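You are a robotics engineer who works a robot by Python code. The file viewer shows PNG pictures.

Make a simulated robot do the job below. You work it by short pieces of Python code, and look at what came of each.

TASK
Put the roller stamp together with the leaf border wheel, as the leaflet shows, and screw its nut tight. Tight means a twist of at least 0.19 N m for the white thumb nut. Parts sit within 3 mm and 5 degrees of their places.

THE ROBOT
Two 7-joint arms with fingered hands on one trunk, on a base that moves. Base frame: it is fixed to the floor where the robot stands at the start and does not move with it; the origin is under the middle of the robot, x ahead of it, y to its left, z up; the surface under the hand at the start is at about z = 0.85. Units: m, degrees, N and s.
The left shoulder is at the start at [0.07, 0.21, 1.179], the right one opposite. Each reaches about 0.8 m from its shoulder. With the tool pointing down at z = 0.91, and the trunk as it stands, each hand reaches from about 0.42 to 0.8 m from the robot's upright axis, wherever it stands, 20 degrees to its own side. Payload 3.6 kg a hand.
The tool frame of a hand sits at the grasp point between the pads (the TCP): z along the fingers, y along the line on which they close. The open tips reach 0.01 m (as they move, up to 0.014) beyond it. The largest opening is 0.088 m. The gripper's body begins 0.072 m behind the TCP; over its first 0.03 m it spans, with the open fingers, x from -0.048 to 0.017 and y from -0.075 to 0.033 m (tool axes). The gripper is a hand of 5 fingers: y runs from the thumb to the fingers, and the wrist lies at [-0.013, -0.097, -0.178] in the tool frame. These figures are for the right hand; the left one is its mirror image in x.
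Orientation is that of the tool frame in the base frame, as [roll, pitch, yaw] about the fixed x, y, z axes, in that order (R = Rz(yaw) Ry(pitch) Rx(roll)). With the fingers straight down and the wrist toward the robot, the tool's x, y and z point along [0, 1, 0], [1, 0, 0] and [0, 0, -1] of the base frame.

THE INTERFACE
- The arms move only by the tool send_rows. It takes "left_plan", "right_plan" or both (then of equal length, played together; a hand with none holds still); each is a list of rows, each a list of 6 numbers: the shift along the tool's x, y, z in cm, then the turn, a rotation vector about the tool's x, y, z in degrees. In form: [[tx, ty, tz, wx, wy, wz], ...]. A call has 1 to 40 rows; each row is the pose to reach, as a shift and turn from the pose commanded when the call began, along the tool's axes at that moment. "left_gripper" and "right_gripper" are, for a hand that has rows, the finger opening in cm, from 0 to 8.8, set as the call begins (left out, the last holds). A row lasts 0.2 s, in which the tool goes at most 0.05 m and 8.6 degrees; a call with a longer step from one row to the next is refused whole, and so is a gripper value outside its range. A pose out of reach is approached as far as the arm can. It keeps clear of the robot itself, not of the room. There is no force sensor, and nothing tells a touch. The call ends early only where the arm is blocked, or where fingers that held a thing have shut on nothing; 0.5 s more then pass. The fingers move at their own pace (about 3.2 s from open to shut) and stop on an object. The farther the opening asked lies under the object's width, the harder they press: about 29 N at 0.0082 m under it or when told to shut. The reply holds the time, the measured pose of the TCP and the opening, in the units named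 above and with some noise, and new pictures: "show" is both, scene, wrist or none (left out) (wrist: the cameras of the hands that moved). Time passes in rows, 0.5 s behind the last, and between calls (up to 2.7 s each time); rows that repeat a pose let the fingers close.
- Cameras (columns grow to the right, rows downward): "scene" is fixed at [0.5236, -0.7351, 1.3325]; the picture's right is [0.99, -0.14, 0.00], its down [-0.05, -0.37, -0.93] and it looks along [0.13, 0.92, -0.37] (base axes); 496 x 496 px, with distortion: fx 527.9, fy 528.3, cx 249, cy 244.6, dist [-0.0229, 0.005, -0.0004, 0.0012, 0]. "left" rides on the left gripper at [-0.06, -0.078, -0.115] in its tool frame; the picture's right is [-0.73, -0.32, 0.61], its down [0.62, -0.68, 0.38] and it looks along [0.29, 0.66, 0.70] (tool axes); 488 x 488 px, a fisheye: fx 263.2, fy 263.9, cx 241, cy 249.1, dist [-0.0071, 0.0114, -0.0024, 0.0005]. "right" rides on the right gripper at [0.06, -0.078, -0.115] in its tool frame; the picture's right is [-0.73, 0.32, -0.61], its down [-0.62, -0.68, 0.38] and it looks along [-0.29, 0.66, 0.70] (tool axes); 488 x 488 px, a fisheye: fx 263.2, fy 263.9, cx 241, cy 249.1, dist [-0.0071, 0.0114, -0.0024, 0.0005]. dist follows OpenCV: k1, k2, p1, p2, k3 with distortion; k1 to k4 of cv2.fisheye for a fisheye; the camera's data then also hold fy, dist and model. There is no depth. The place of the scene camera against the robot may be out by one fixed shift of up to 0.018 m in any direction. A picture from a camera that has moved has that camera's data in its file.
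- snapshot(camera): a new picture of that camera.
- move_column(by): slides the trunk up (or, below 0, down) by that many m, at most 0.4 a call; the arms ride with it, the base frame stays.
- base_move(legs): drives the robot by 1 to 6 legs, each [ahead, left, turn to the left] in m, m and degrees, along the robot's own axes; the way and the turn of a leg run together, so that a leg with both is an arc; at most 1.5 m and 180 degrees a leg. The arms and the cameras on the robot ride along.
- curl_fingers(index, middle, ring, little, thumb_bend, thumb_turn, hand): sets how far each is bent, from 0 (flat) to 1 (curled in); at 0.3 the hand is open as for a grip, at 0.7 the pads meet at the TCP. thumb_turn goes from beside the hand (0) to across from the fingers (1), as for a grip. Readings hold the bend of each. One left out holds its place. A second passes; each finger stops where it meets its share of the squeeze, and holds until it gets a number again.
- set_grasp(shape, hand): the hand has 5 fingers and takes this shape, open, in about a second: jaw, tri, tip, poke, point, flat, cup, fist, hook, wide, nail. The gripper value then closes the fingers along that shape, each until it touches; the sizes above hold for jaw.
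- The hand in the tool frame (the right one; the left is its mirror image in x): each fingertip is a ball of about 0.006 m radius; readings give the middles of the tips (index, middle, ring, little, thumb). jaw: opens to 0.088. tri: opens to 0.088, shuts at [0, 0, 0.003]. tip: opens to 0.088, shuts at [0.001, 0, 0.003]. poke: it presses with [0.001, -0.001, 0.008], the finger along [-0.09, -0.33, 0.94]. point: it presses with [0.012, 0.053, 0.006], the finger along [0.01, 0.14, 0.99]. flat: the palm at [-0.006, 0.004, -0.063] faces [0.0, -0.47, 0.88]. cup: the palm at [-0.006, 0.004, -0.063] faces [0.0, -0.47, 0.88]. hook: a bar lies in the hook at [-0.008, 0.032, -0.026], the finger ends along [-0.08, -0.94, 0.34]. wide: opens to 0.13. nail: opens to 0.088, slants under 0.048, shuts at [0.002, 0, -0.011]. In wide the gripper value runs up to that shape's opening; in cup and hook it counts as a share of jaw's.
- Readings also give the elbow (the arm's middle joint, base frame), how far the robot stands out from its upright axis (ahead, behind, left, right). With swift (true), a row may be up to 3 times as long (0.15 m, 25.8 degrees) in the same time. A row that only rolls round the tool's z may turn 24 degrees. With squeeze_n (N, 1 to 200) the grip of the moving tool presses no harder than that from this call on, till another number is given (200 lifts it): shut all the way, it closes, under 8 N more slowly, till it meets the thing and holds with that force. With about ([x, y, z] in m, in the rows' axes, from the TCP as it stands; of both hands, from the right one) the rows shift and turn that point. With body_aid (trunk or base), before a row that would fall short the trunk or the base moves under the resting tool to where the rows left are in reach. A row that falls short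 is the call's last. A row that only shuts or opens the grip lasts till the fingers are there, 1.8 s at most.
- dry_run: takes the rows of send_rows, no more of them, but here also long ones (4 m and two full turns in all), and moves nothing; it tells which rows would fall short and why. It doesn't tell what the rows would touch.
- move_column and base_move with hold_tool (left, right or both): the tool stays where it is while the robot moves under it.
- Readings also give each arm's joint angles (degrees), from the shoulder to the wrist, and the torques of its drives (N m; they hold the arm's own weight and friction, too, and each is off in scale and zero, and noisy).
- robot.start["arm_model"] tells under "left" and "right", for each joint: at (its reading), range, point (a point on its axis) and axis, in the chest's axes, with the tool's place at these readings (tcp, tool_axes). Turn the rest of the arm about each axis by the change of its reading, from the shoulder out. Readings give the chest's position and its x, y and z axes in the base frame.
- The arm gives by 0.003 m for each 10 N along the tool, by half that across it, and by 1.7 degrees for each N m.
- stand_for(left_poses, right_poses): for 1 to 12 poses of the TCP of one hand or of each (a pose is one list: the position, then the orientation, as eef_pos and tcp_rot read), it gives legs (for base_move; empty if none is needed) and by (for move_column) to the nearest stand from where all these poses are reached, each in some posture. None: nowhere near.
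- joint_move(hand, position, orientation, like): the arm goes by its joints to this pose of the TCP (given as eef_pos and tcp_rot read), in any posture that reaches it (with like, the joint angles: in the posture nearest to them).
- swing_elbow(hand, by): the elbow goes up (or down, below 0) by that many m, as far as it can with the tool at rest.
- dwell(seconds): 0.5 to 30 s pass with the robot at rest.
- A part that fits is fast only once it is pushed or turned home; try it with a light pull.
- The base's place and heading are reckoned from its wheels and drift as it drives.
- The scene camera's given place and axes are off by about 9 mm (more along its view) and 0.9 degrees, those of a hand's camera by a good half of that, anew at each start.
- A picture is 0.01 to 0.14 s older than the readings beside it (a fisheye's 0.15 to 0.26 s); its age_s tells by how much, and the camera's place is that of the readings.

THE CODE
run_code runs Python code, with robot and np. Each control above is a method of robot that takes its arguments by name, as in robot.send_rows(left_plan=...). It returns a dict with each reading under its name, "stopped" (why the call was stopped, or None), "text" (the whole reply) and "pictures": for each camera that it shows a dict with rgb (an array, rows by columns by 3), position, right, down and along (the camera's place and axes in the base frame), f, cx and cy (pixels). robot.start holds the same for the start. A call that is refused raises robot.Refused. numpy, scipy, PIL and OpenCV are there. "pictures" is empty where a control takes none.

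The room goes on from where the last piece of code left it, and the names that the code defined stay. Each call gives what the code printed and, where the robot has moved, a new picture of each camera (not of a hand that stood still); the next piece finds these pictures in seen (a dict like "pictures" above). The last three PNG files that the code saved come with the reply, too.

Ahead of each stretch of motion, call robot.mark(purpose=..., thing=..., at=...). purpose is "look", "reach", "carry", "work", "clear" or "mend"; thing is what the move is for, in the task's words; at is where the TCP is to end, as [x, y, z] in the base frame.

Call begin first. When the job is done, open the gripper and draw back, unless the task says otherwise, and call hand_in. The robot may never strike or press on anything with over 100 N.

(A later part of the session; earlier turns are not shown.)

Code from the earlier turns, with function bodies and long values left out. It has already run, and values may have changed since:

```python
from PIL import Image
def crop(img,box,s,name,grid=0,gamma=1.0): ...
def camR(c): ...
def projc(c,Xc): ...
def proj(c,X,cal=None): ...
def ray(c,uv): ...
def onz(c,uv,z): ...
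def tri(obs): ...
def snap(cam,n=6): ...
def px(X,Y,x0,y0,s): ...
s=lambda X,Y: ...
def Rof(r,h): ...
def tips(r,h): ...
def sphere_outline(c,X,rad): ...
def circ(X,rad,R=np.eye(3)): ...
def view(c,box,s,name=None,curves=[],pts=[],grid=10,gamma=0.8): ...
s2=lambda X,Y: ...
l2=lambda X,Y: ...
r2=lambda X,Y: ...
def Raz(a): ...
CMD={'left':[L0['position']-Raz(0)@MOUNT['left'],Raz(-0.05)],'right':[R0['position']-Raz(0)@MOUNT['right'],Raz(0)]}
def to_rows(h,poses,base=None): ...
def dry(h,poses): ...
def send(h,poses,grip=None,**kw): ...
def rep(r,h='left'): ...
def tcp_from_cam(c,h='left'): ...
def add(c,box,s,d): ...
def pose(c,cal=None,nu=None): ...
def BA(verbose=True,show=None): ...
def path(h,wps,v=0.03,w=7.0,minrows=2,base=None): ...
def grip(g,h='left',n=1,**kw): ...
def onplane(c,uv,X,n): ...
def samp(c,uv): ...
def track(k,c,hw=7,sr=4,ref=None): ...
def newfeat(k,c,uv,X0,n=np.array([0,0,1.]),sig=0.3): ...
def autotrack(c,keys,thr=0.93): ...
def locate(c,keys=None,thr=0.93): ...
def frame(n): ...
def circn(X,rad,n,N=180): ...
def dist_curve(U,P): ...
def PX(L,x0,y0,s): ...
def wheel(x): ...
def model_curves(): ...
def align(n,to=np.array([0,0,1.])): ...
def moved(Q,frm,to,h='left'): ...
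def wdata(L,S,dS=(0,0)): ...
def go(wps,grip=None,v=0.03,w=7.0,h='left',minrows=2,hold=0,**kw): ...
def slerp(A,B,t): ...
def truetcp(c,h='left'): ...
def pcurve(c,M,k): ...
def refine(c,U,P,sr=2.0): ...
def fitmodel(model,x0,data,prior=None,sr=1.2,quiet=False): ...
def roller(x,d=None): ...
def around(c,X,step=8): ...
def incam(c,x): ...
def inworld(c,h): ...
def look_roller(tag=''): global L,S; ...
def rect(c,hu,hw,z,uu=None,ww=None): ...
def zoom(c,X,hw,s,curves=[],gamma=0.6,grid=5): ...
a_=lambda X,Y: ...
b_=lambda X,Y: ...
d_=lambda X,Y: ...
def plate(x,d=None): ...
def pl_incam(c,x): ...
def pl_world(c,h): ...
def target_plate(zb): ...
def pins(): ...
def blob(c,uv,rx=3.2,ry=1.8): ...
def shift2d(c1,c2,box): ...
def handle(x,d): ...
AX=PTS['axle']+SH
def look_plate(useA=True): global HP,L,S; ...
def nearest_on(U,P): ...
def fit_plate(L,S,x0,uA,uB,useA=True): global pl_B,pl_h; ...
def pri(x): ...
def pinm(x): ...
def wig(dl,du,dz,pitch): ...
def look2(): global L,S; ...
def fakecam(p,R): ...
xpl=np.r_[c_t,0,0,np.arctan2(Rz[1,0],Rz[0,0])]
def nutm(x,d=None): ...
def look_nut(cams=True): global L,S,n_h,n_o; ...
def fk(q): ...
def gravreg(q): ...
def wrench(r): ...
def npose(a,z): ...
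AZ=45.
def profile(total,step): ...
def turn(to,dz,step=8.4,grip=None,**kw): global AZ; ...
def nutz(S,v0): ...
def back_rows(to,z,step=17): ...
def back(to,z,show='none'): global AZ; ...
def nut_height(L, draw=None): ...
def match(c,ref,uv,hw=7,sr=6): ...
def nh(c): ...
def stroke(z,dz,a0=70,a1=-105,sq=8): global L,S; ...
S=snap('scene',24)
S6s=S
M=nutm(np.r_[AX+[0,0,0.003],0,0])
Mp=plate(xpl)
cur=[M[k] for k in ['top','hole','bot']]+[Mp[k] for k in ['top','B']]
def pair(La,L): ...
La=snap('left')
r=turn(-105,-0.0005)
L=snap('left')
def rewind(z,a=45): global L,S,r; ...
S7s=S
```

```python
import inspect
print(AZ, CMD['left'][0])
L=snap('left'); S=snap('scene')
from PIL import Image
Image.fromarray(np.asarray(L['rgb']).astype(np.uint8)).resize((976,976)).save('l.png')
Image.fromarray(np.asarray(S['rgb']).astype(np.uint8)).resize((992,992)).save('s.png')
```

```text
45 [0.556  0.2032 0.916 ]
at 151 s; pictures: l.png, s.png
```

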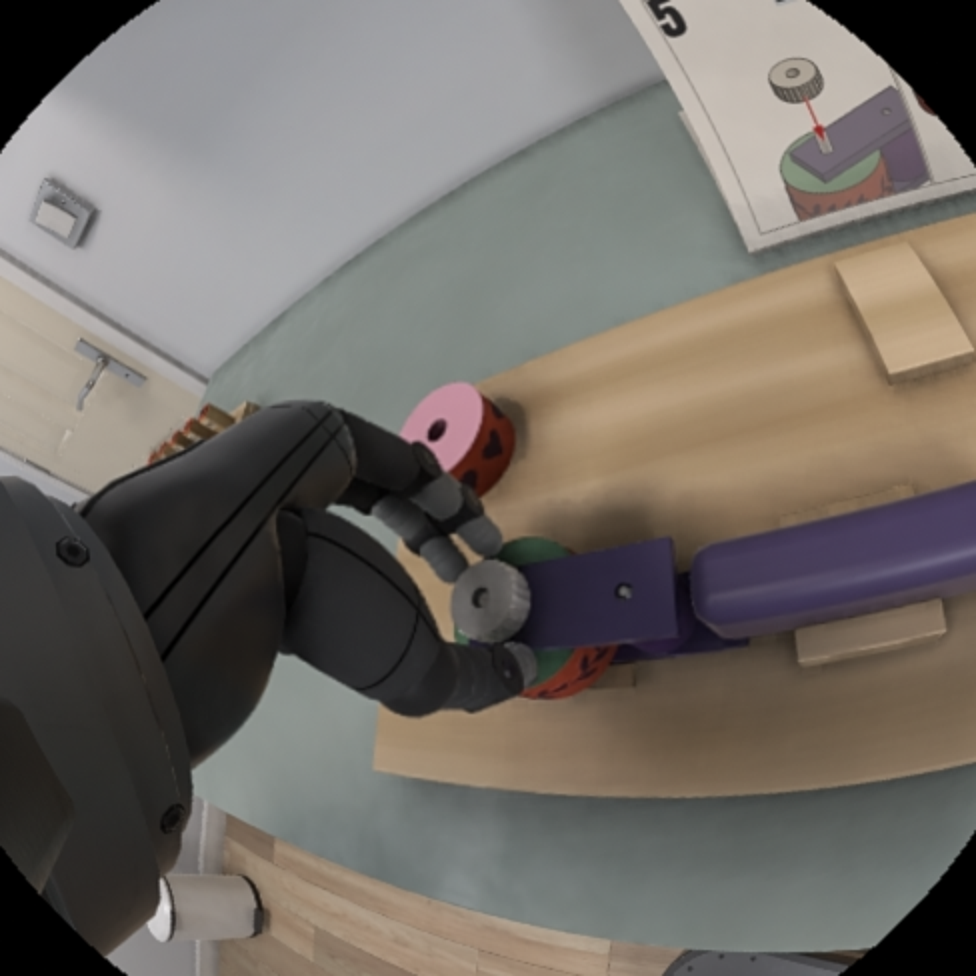

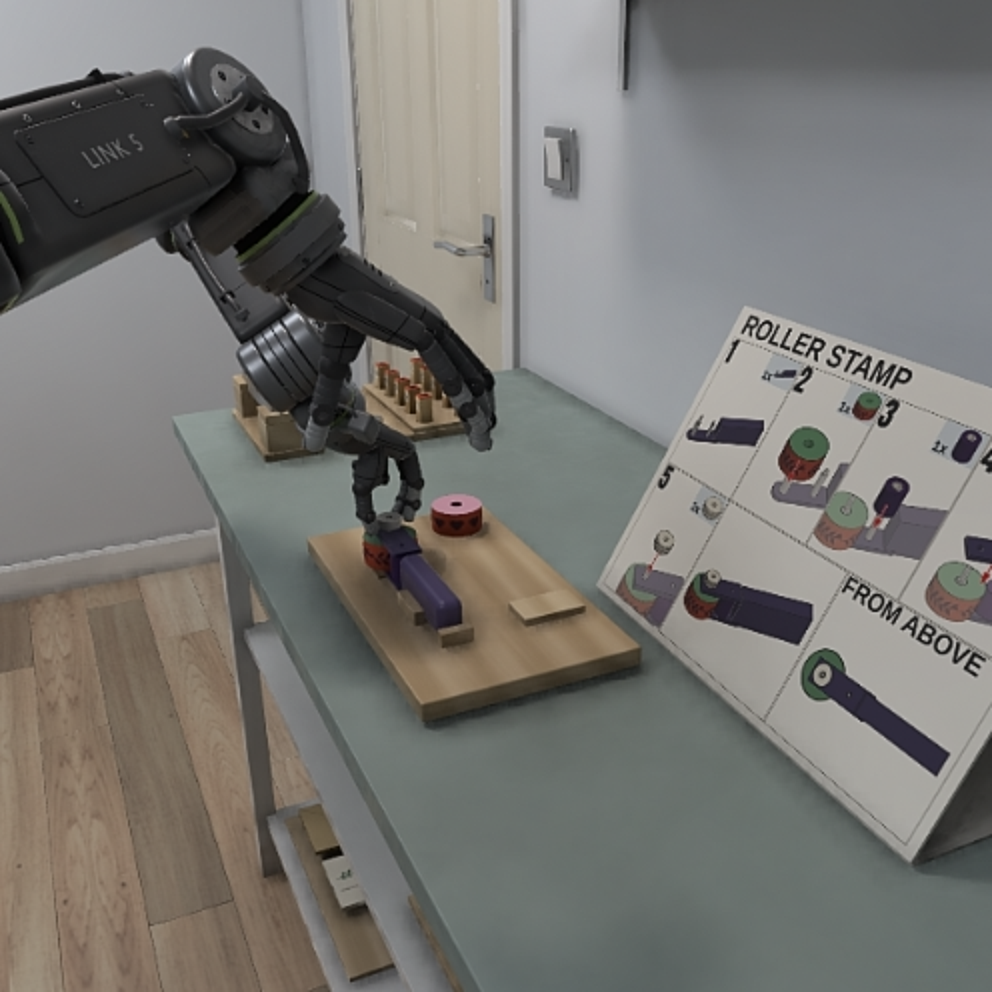

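```python
robot.mark(purpose='work',thing='white thumb nut',at=[0.556,0.202,0.9155])
r=grip(0,squeeze_n=8,show='none'); print(wrench(r)[0].round(2), r['left_joint torques']); La=snap('left')
r=turn(-105,-0.0005); print(r['left_joint torques']); L=snap('left'); pair(La,L)
print(r['text'][:1500])
```

```text
t 152.1 stopped None cmd [0.556  0.2032 0.916 ] pos [0.5546, 0.2006, 0.918] [-179.8, -0.1, 135.0] w 0.0188
   tips [[-0.0075, 0.0139, 0.0032], [0.0075, 0.0142, 0.0029], [0.0208, -0.0061, -0.0505], [0.0297, -0.008, -0.0561], [0.0001, -0.0175, 0.0022]] bend [0.62, 0.63, 0.98, 0.99, 0.6, 1.0]
   tq [13.85, -1.61, 4.72, -1.3, -0.53, -0.21, -0.02] q [105.7, 33.6, -125.2, 103.0, 62.3, -78.0, 121.2]
[ 0.15 -0.02 -0.57 -0.    0.   -0.  ] [13.85, -1.61, 4.72, -1.3, -0.53, -0.21, -0.02]
t 156.7 stopped None cmd [0.5582 0.2012 0.9155] pos [0.5565, 0.1996, 0.9175] [-180.0, 0.3, -14.8] w 0.0177
   cam-derived tcp [0.557  0.201  0.9184]
   tips [[-0.0073, 0.0133, 0.0041], [0.0075, 0.0142, 0.0029], [0.0206, -0.0045, -0.0547], [0.0313, -0.0045, -0.0591], [0.0001, -0.0175, 0.0022]] bend [0.62, 0.63, 1.0, 1.0, 0.61, 1.0]
   tq [15.21, -1.0, 4.9, -0.38, 0.31, 0.1, -0.08] q [86.9, 40.6, -100.0, 66.5, 130.5, -74.0, -88.5]
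wrench [-0.33  0.25  0.09 -0.03 -0.    0.08]
[15.21, -1.0, 4.9, -0.38, 0.31, 0.1, -0.08]
time: 156.7
left_eef_pos: [0.5565, 0.1996, 0.9175]
left_tcp_rot: [-180.0, 0.3, -14.8]
left_width: 0.0177
left_shape: tri
left_bend: [0.62, 0.63, 1.0, 1.0, 0.61, 1.0]
left_fingertips: [[-0.0073, 0.0133, 0.0041], [0.0075, 0.0142, 0.0029], [0.0206, -0.0045, -0.0547], [0.0313, -0.0045, -0.0591], [0.0001, -0.0175, 0.0022]]
left_joint angles: [86.9, 40.6, -100.0, 66.5, 130.5, -74.0, -88.5]
left_joint torques: [15.21, -1.0, 4.9, -0.38, 0.31, 0.1, -0.08]
left_elbow: [0.3216, 0.3858, 1.1571]
right_eef_pos: [0.5539, -0.1256, 1.1186]
right_tcp_rot: [-180.0, 0.0, 90.0]
right_width: 0.0877
right_shape: jaw
right_bend: [0.3, 0.3, 0.3, 0.3, 0.3, 0.97]
right_fingertips: [[0.0058, 0.0487, 0.0018], [-0.0086, 0.05, 0.0031], [-0.0229, 0.0501, 0.0006], [-0.0358, 0.0475, -0.0155], [-0.0002, -0.0498, 0.0008]]
right_joint angles: [108.8, 40.7, -91.2, 105.2, 73.0, -81.2, 65.9]
right_joint torques: [12.91, -1.23, 5.33, -1.13, -0.48, 0.23, -0.15]
right_elbow: [0.3054, -0.3878, 1.2568]
left joints allow a turn about the tool's z of: [10.0, -60.0]
trunk travel left (down, up): [-0.71, 0.23]
robot x, y, heading: [0.0001, -0.0029, -0.1]
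stands out: [0.642, 0.267, 0.456, 0.451]
chest position: [0.004, 0.0006, 1.174]
chest axes: [[1.0, 0.0, -0.0034], [0.0, 1.0, -0.0003], [0.0034, 0.0003, 1.0]]
at 157 s; pictures: scene, left, a.png
```

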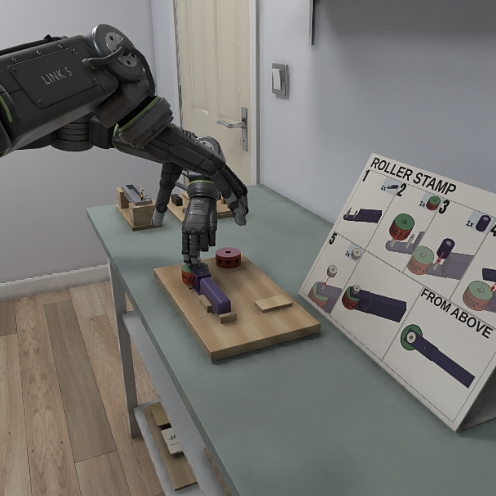

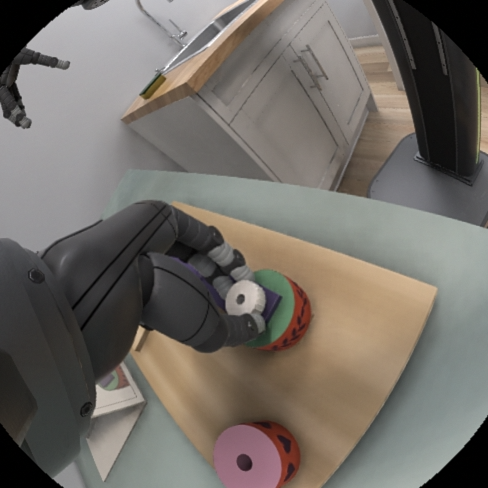

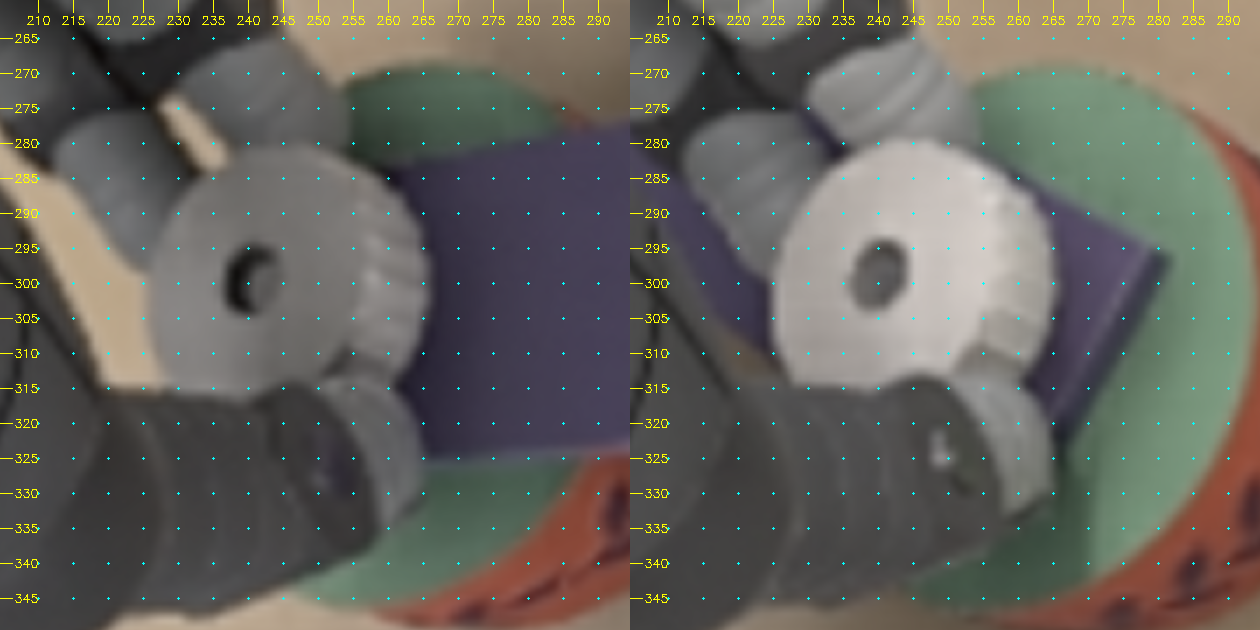

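```python
rewind(0.916)
print(shift2d(S7s,S,(190,255,198,267))); S8s=S; L8=L
```

```text
t 158.4 stopped None cmd [0.5582 0.2012 0.9155] pos [0.5566, 0.1996, 0.9176] [-179.9, 0.3, -14.8] w 0.0289
   tips [[-0.0082, 0.0213, 0.0039], [0.0081, 0.0215, 0.0025], [0.0205, -0.0056, -0.0478], [0.031, -0.0075, -0.0516], [-0.0006, -0.0234, 0.003]] bend [0.56, 0.56, 0.96, 0.96, 0.57, 1.0]
   tq [14.77, -0.41, 4.98, -0.5, 0.36, 0.06, -0.02] q [87.0, 40.6, -100.0, 66.5, 130.4, -74.0, -88.4]
t 161.3 stopped None cmd [0.556  0.2032 0.916 ] pos [0.5553, 0.2032, 0.9186] [-179.9, 0.3, 134.8] w 0.0302
   cam-derived tcp [0.554  0.2042 0.9192]
   tips [[-0.007, 0.0212, 0.0023], [0.0081, 0.0215, 0.0025], [0.0214, -0.0063, -0.047], [0.031, -0.0075, -0.0516], [-0.0006, -0.0234, 0.003]] bend [0.56, 0.56, 0.95, 0.96, 0.57, 1.0]
   tq [13.9, -1.85, 4.71, -1.49, -0.47, -0.2, -0.06] q [105.2, 34.4, -124.4, 103.4, 61.4, -78.1, 121.1]
wrench [ 0.15 -0.07 -0.54 -0.   -0.02  0.03]
nut hole px [193.9113 258.    ] rel axle [0.34 0.   3.37]
[0.0984 0.199  0.9444 1.4784]
at 161 s; pictures: scene, left, c.png, b.png
```

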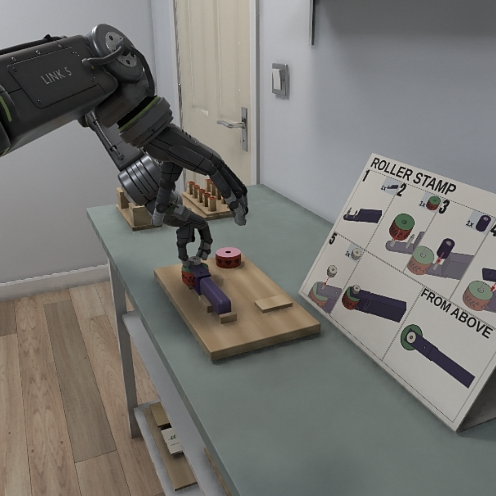

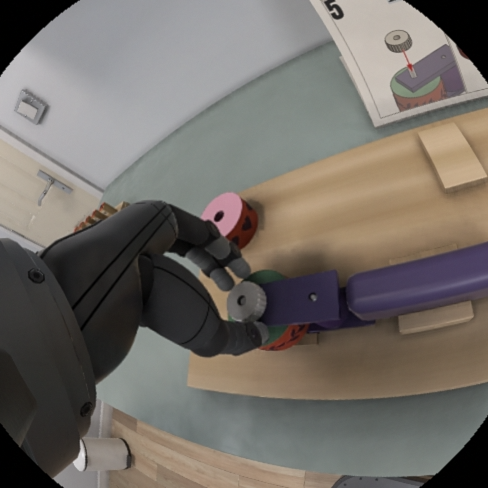

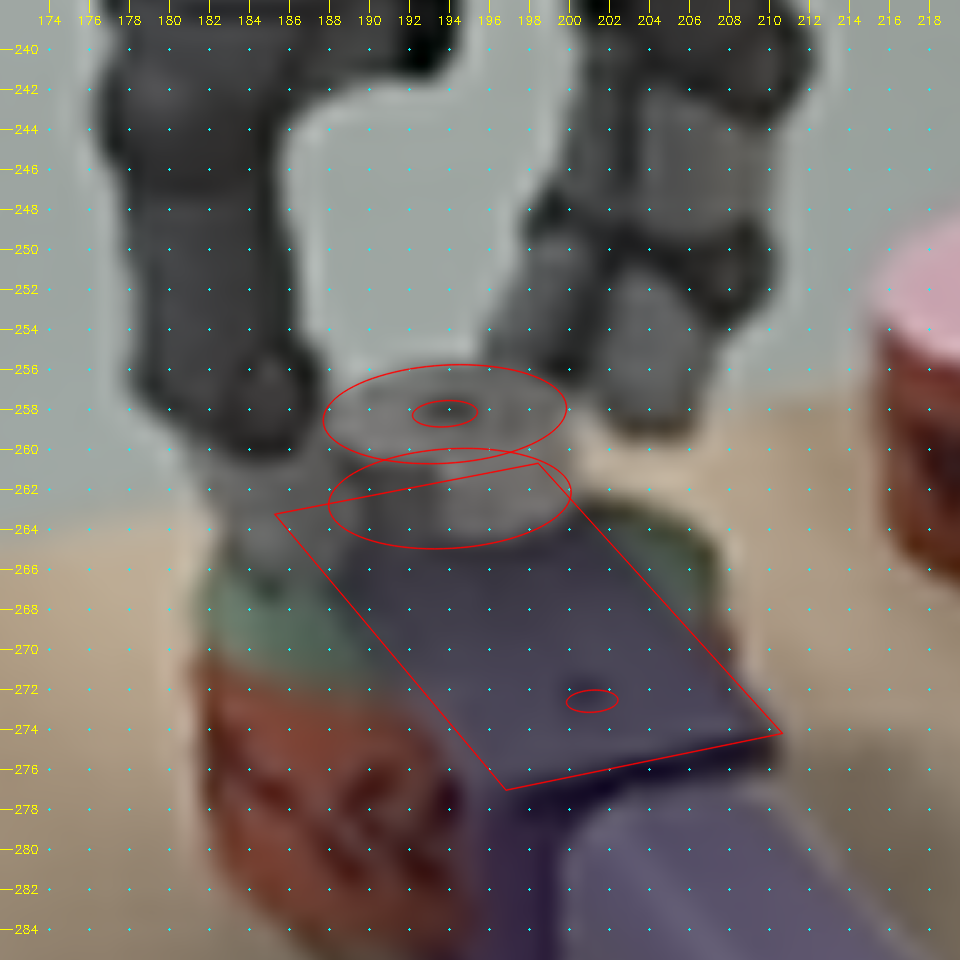

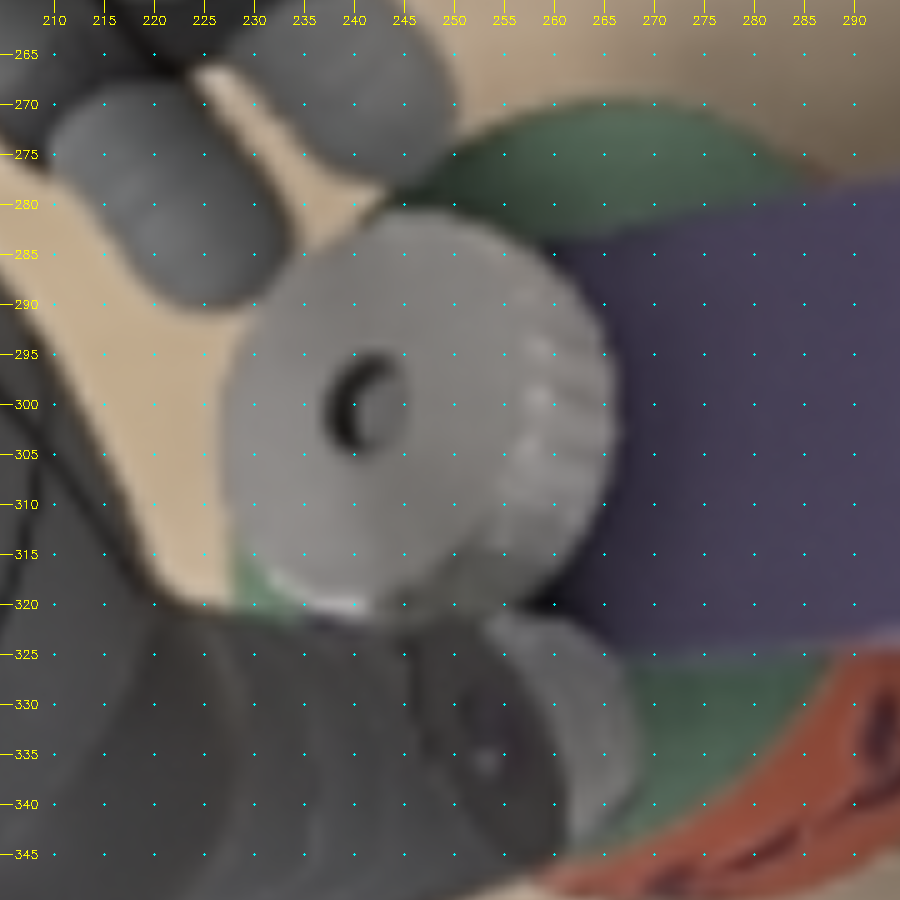

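```python
r=grip(0,squeeze_n=8,show='none'); La=snap('left')
r=turn(-110,-0.0005); L=snap('left'); pair(La,L)
```

```text
t 163.0 stopped None cmd [0.556  0.2032 0.916 ] pos [0.5553, 0.2024, 0.9176] [180.0, 0.2, 134.9] w 0.0169
   tips [[-0.0075, 0.0151, 0.0029], [0.0076, 0.0141, 0.0032], [0.0218, -0.0064, -0.0519], [0.0297, -0.0058, -0.0561], [0.0003, -0.016, 0.0029]] bend [0.62, 0.63, 0.99, 1.0, 0.63, 1.0]
   tq [13.65, -0.83, 4.76, -1.5, -0.7, -0.27, -0.02] q [105.1, 34.3, -124.4, 103.3, 61.4, -78.1, 121.0]
t 167.6 stopped None cmd [0.5581 0.2011 0.9155] pos [0.5572, 0.2004, 0.9168] [179.8, 0.0, -20.2] w 0.0169
   cam-derived tcp [0.5567 0.2017 0.9165]
   tips [[-0.0073, 0.0141, 0.0031], [0.0078, 0.013, 0.0029], [0.0208, -0.0031, -0.0551], [0.0313, -0.0049, -0.0593], [-0.0001, -0.0164, 0.0028]] bend [0.62, 0.64, 1.0, 1.0, 0.62, 1.0]
   tq [14.58, -1.95, 5.38, -0.28, 0.6, 0.28, -0.11] q [86.9, 38.5, -100.4, 63.1, 131.5, -77.7, -94.0]
wrench [-0.85  2.25  0.82 -0.01 -0.01  0.08]
at 168 s; pictures: scene, left, a.png
```

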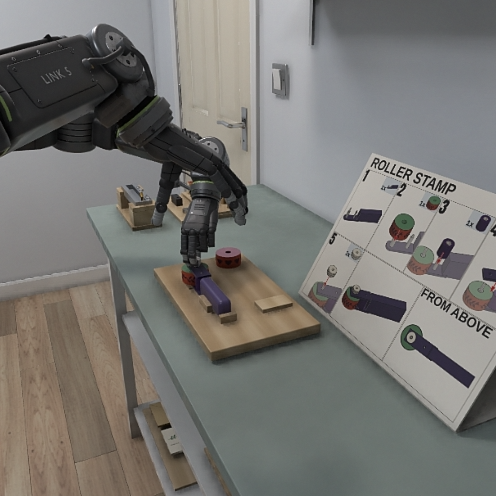

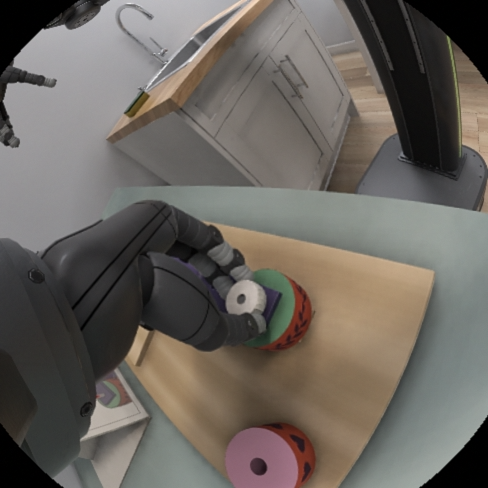

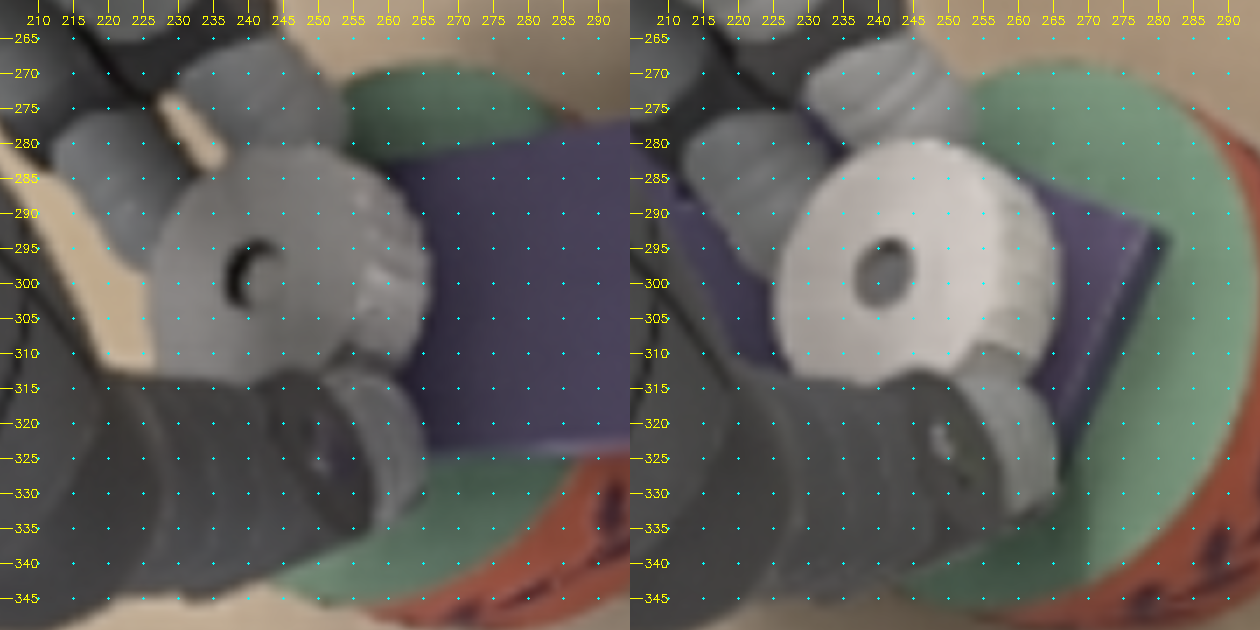

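```python
rewind(0.916)
print(shift2d(S8s,S,(190,255,198,267))); S9s=S; L9=L
```

```text
t 169.3 stopped None cmd [0.5581 0.2011 0.9155] pos [0.5564, 0.2008, 0.9167] [-179.9, 0.1, -19.9] w 0.0317
   tips [[-0.0071, 0.0222, 0.0024], [0.0066, 0.0225, 0.0026], [0.0205, -0.0059, -0.0455], [0.031, -0.0055, -0.053], [-0.0004, -0.0213, 0.0023]] bend [0.55, 0.56, 0.95, 0.97, 0.56, 1.0]
   tq [15.07, -0.22, 5.1, -0.6, 0.42, 0.02, 0.01] q [86.9, 38.4, -100.5, 63.2, 131.3, -77.5, -93.7]
t 172.1 stopped None cmd [0.556  0.2032 0.916 ] pos [0.5546, 0.2018, 0.9168] [-179.9, 0.3, 135.1] w 0.0322
   cam-derived tcp [0.5548 0.2036 0.9171]
   tips [[-0.0071, 0.0222, 0.0024], [0.0066, 0.0225, 0.0026], [0.0205, -0.0059, -0.0455], [0.0295, -0.0066, -0.0524], [-0.0004, -0.0213, 0.0023]] bend [0.56, 0.56, 0.95, 0.97, 0.56, 1.0]
   tq [13.95, -1.85, 4.82, -1.48, -0.49, -0.23, -0.01] q [105.6, 34.0, -125.0, 103.6, 61.7, -77.9, 121.7]
wrench [ 0.19  0.06 -0.87 -0.01 -0.01 -0.03]
nut hole px [194.3805 257.9686] rel axle [1.25 0.   3.37]
[-0.2295  0.2801  1.0497 -1.9173]
at 172 s; pictures: scene, left, c.png, b.png
```

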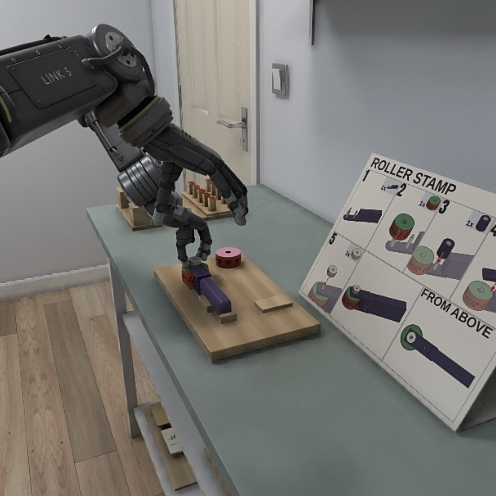

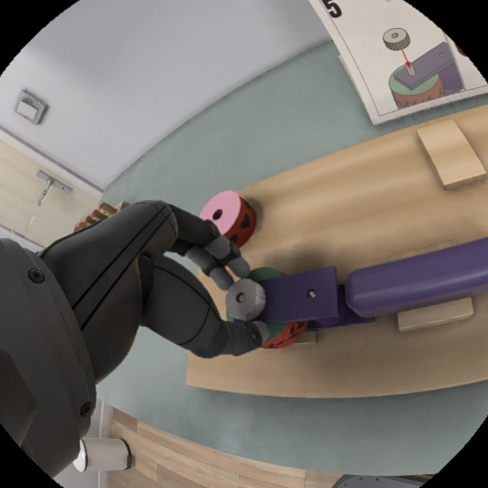

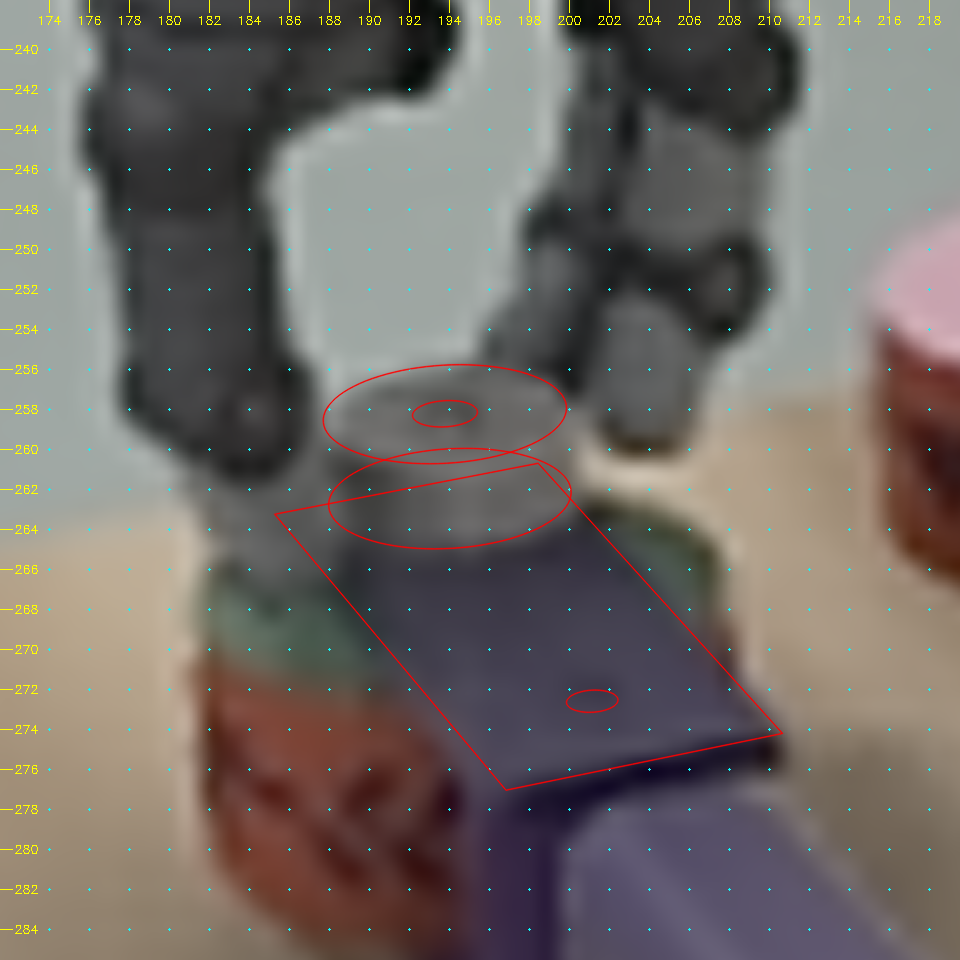

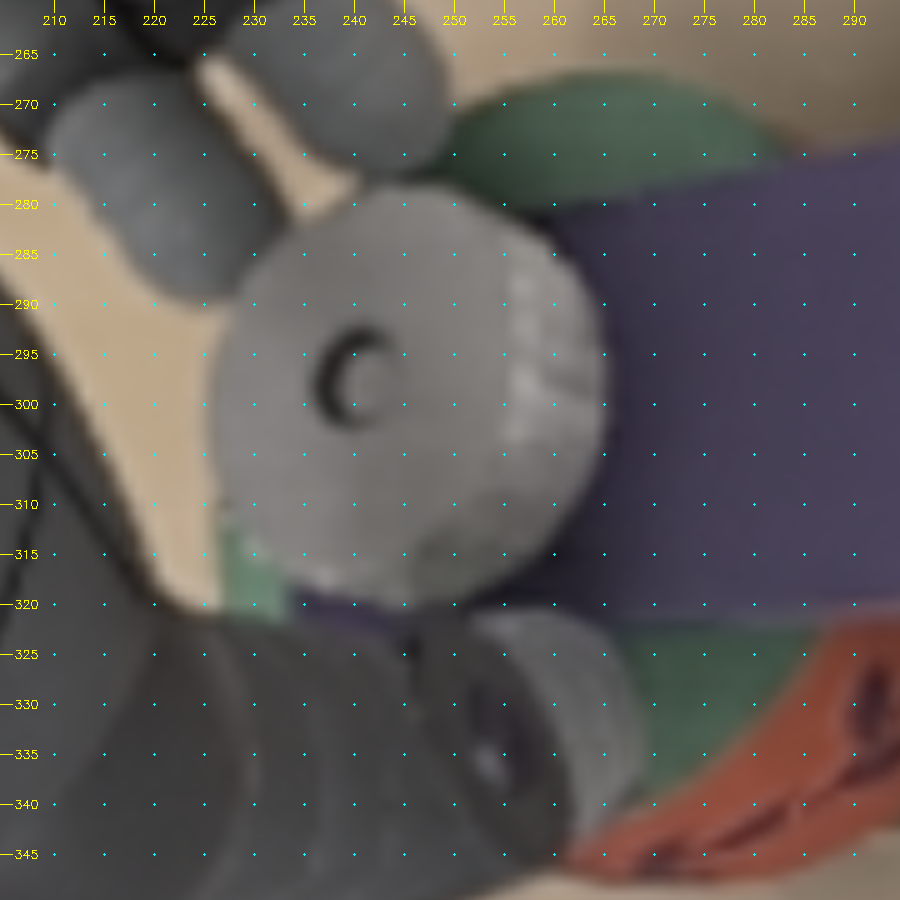

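```python
r=grip(0,squeeze_n=8,show='none'); La=snap('left')
r=turn(-110,-0.0005); L=snap('left'); pair(La,L)
```

```text
t 173.8 stopped None cmd [0.556  0.2032 0.916 ] pos [0.5547, 0.2016, 0.9168] [-179.9, 0.2, 135.1] w 0.0175
   tips [[-0.0087, 0.0156, 0.0037], [0.0076, 0.0133, 0.0027], [0.0215, -0.0066, -0.0509], [0.0305, -0.0055, -0.0563], [0.0003, -0.0158, 0.0029]] bend [0.61, 0.63, 0.98, 1.0, 0.62, 1.0]
   tq [13.51, -1.3, 4.86, -1.19, -0.56, -0.18, -0.03] q [105.6, 34.0, -125.0, 103.5, 61.8, -78.0, 121.6]
t 178.4 stopped None cmd [0.5581 0.2011 0.9155] pos [0.5579, 0.2002, 0.9172] [179.6, 0.2, -19.6] w 0.0149
   cam-derived tcp [0.5573 0.2024 0.9172]
   tips [[-0.0079, 0.0153, 0.0041], [0.0076, 0.0133, 0.0027], [0.021, -0.0032, -0.0544], [0.031, -0.0032, -0.0586], [-0.0004, -0.0164, 0.0035]] bend [0.61, 0.63, 1.0, 1.0, 0.63, 1.0]
   tq [15.06, -1.45, 5.49, -0.21, 0.55, 0.14, -0.07] q [86.8, 38.6, -100.0, 63.1, 131.4, -77.8, -93.5]
wrench [-0.37  1.42 -0.23 -0.02 -0.    0.06]
at 178 s; pictures: scene, left, a.png
```

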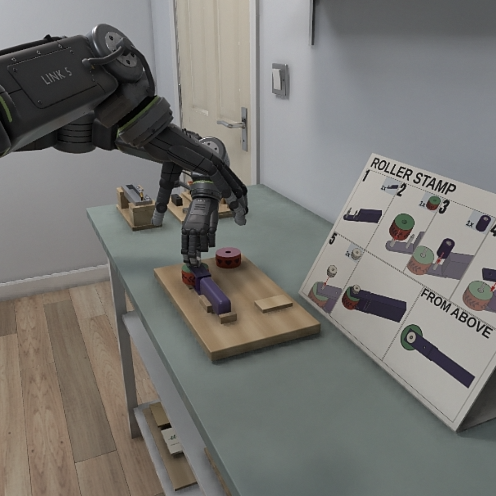

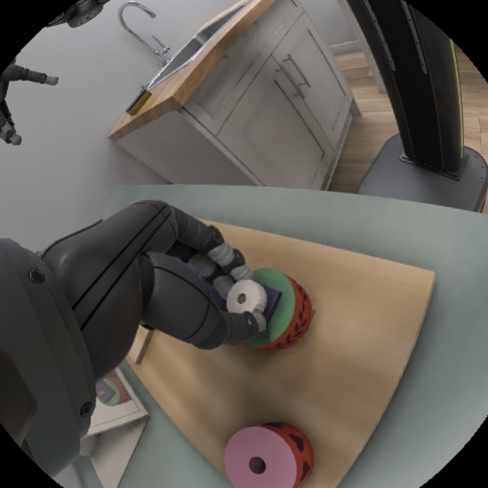

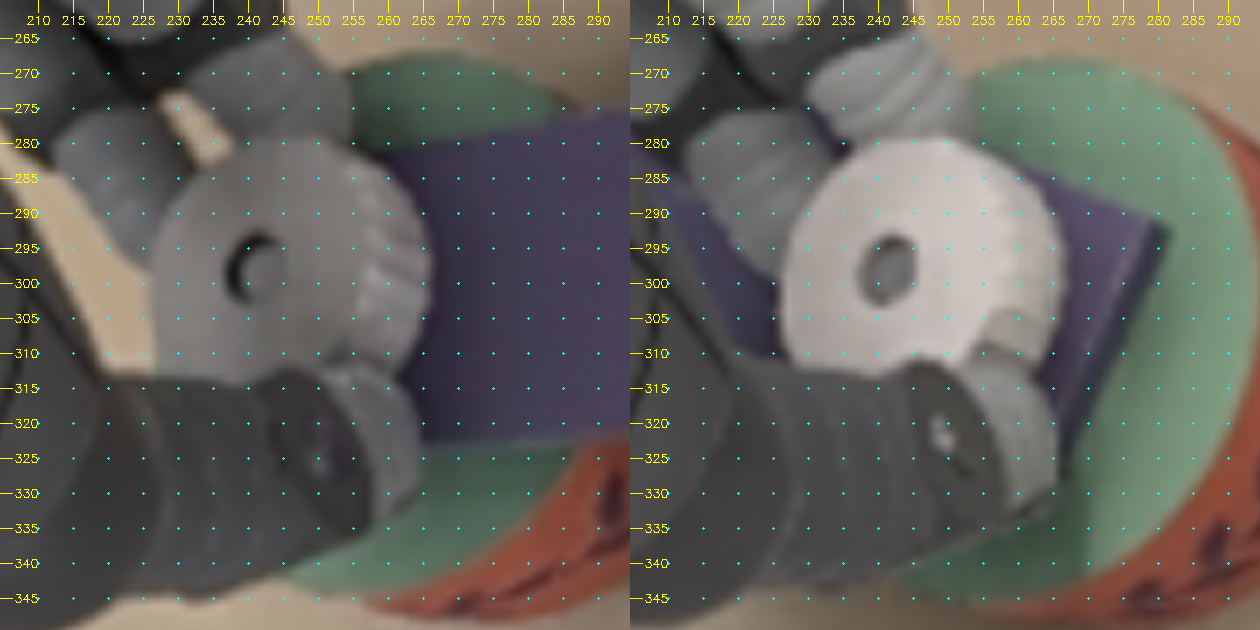

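```python
rewind(0.9155)
print(shift2d(S9s,S,(190,255,198,267)),shift2d(S7s,S,(190,255,198,267)),shift2d(S9s,S,(191,262,199,268))); S10s=S; L10=L
```

```text
t 179.6 stopped None cmd [0.5581 0.2011 0.9155] pos [0.5582, 0.2007, 0.9172] [179.6, 0.2, -19.8] w 0.0296
   tips [[-0.0088, 0.0216, 0.0045], [0.0077, 0.0209, 0.003], [0.0204, -0.0059, -0.0493], [0.0311, -0.0066, -0.0545], [0.0002, -0.023, 0.0029]] bend [0.55, 0.56, 0.98, 0.99, 0.57, 1.0]
   tq [15.14, -0.23, 5.05, -0.52, 0.41, 0.03, -0.01] q [86.8, 38.5, -100.0, 63.0, 131.4, -77.8, -93.5]
t 182.4 stopped None cmd [0.556  0.2032 0.9155] pos [0.5556, 0.2018, 0.918] [180.0, 0.4, 135.2] w 0.0302
   cam-derived tcp [0.5545 0.2039 0.9173]
   tips [[-0.0066, 0.0209, 0.0027], [0.0077, 0.0209, 0.003], [0.0207, -0.0068, -0.0458], [0.0303, -0.0073, -0.052], [0.0002, -0.023, 0.0029]] bend [0.56, 0.56, 0.95, 0.96, 0.57, 1.0]
   tq [13.64, -1.69, 5.15, -1.46, -0.49, -0.18, 0.01] q [105.6, 33.9, -125.0, 103.4, 61.7, -78.0, 121.6]
wrench [ 0.1   0.35 -0.82 -0.   -0.01 -0.05]
nut hole px [194.2205 258.505 ] rel axle [0.88 0.   2.25]
[0.1171 0.2057 0.9137 4.5918] [-0.0536  0.7153  0.9437  0.7967] [0.7169 0.0963 0.9571 0.9007]
at 182 s; pictures: scene, left, c.png, b.png
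```

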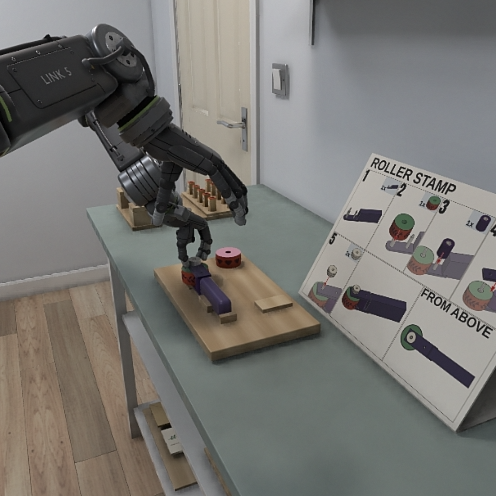

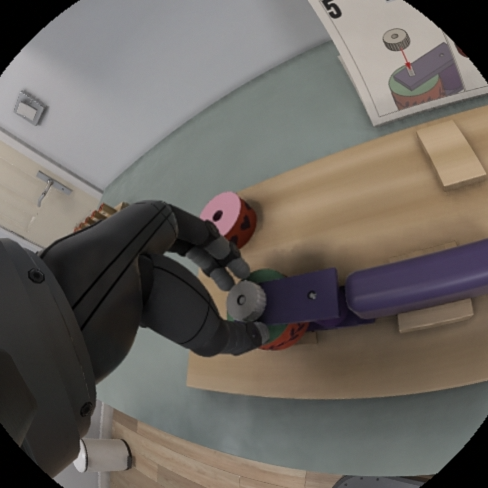

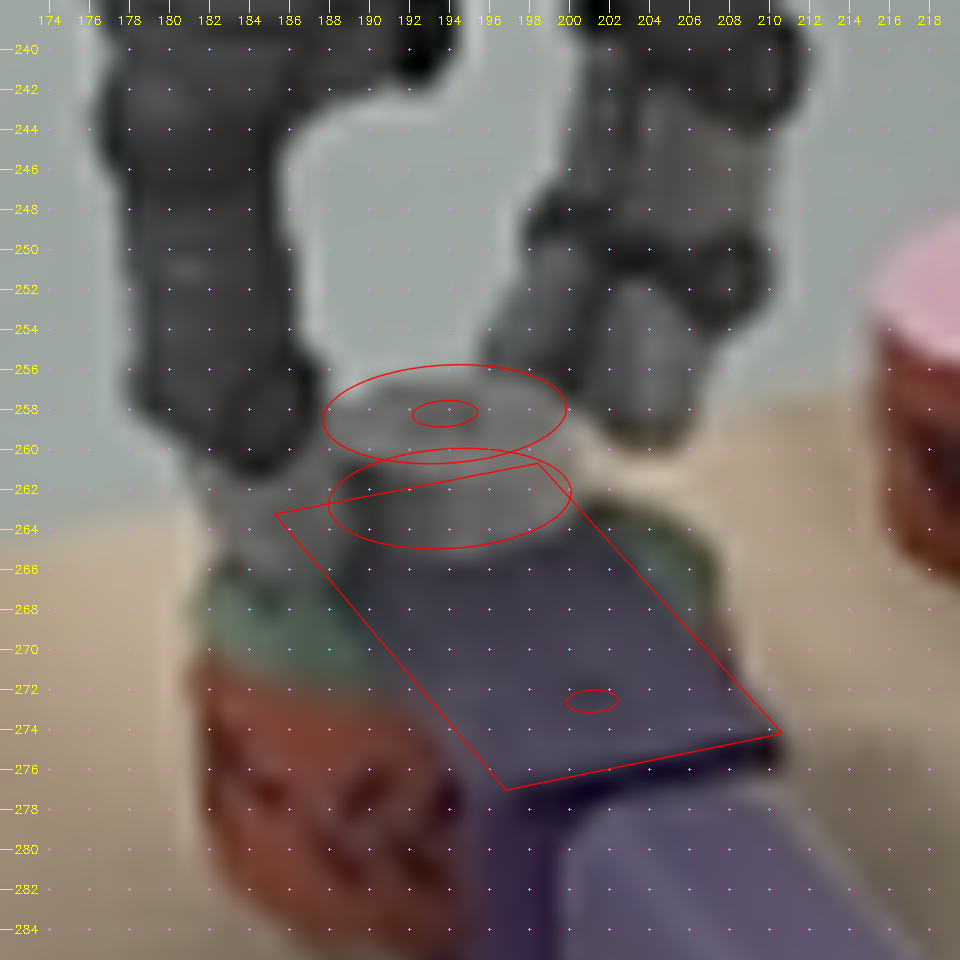

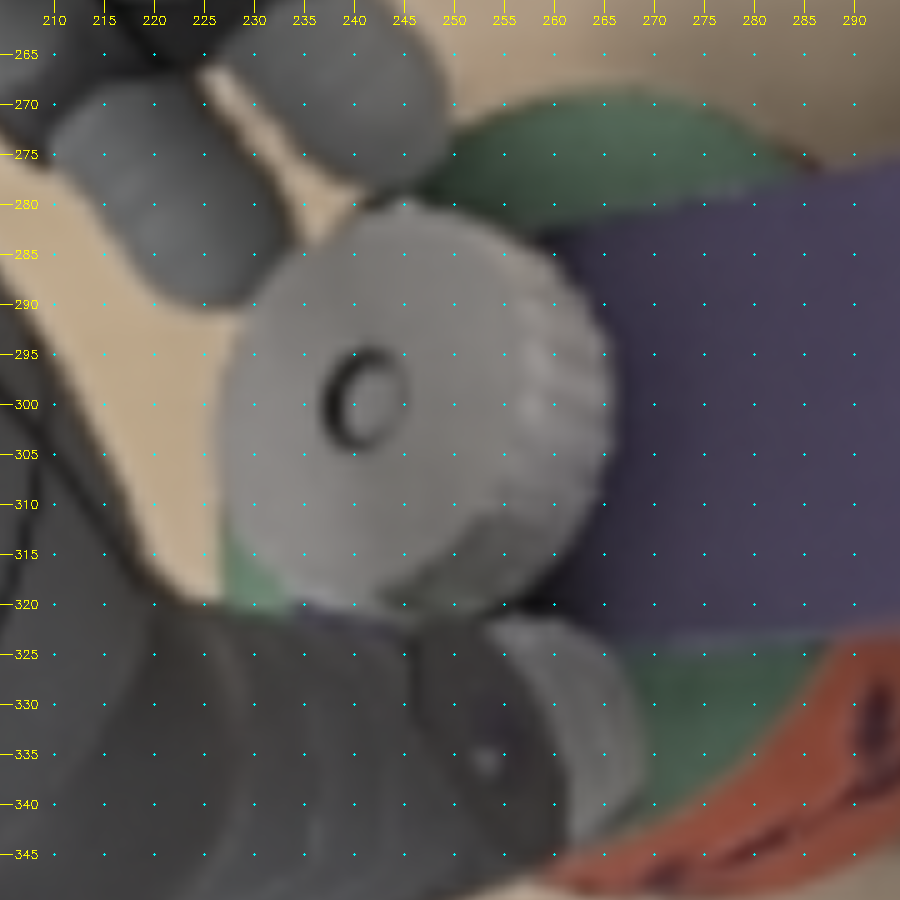

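```python
r=grip(0,squeeze_n=8,show='none'); La=snap('left')
r=turn(-110,-0.0004); L=snap('left'); pair(La,L)
```

```text
t 184.1 stopped None cmd [0.556  0.2032 0.9155] pos [0.5557, 0.2017, 0.9177] [180.0, 0.1, 135.2] w 0.0197
   tips [[-0.0076, 0.0136, 0.0027], [0.0077, 0.0129, 0.0033], [0.0212, -0.0068, -0.0511], [0.0308, -0.0069, -0.0556], [0.0003, -0.0181, 0.0017]] bend [0.63, 0.64, 0.99, 1.0, 0.6, 1.0]
   tq [13.63, -1.54, 5.15, -1.17, -0.57, -0.08, -0.01] q [105.5, 33.8, -125.0, 103.3, 61.8, -78.1, 121.6]
t 188.8 stopped None cmd [0.5581 0.2011 0.9151] pos [0.5571, 0.1977, 0.9158] [179.4, -0.2, -20.1] w 0.0074
   cam-derived tcp [0.5574 0.1993 0.9164]
   tips [[-0.0068, 0.0079, 0.003], [0.007, 0.0055, 0.0022], [0.0207, -0.0046, -0.0545], [0.0307, -0.0045, -0.0587], [-0.0003, -0.0041, -0.0007]] bend [0.68, 0.71, 1.0, 1.0, 0.66, 1.0]
   tq [13.94, 1.04, 3.65, -1.33, -0.35, -0.53, -0.05] q [86.2, 38.6, -98.9, 63.2, 130.8, -77.9, -93.7]
wrench [ 1.35 -3.85  1.38 -0.01 -0.01  0.09]
at 189 s; pictures: scene, left, a.png
```

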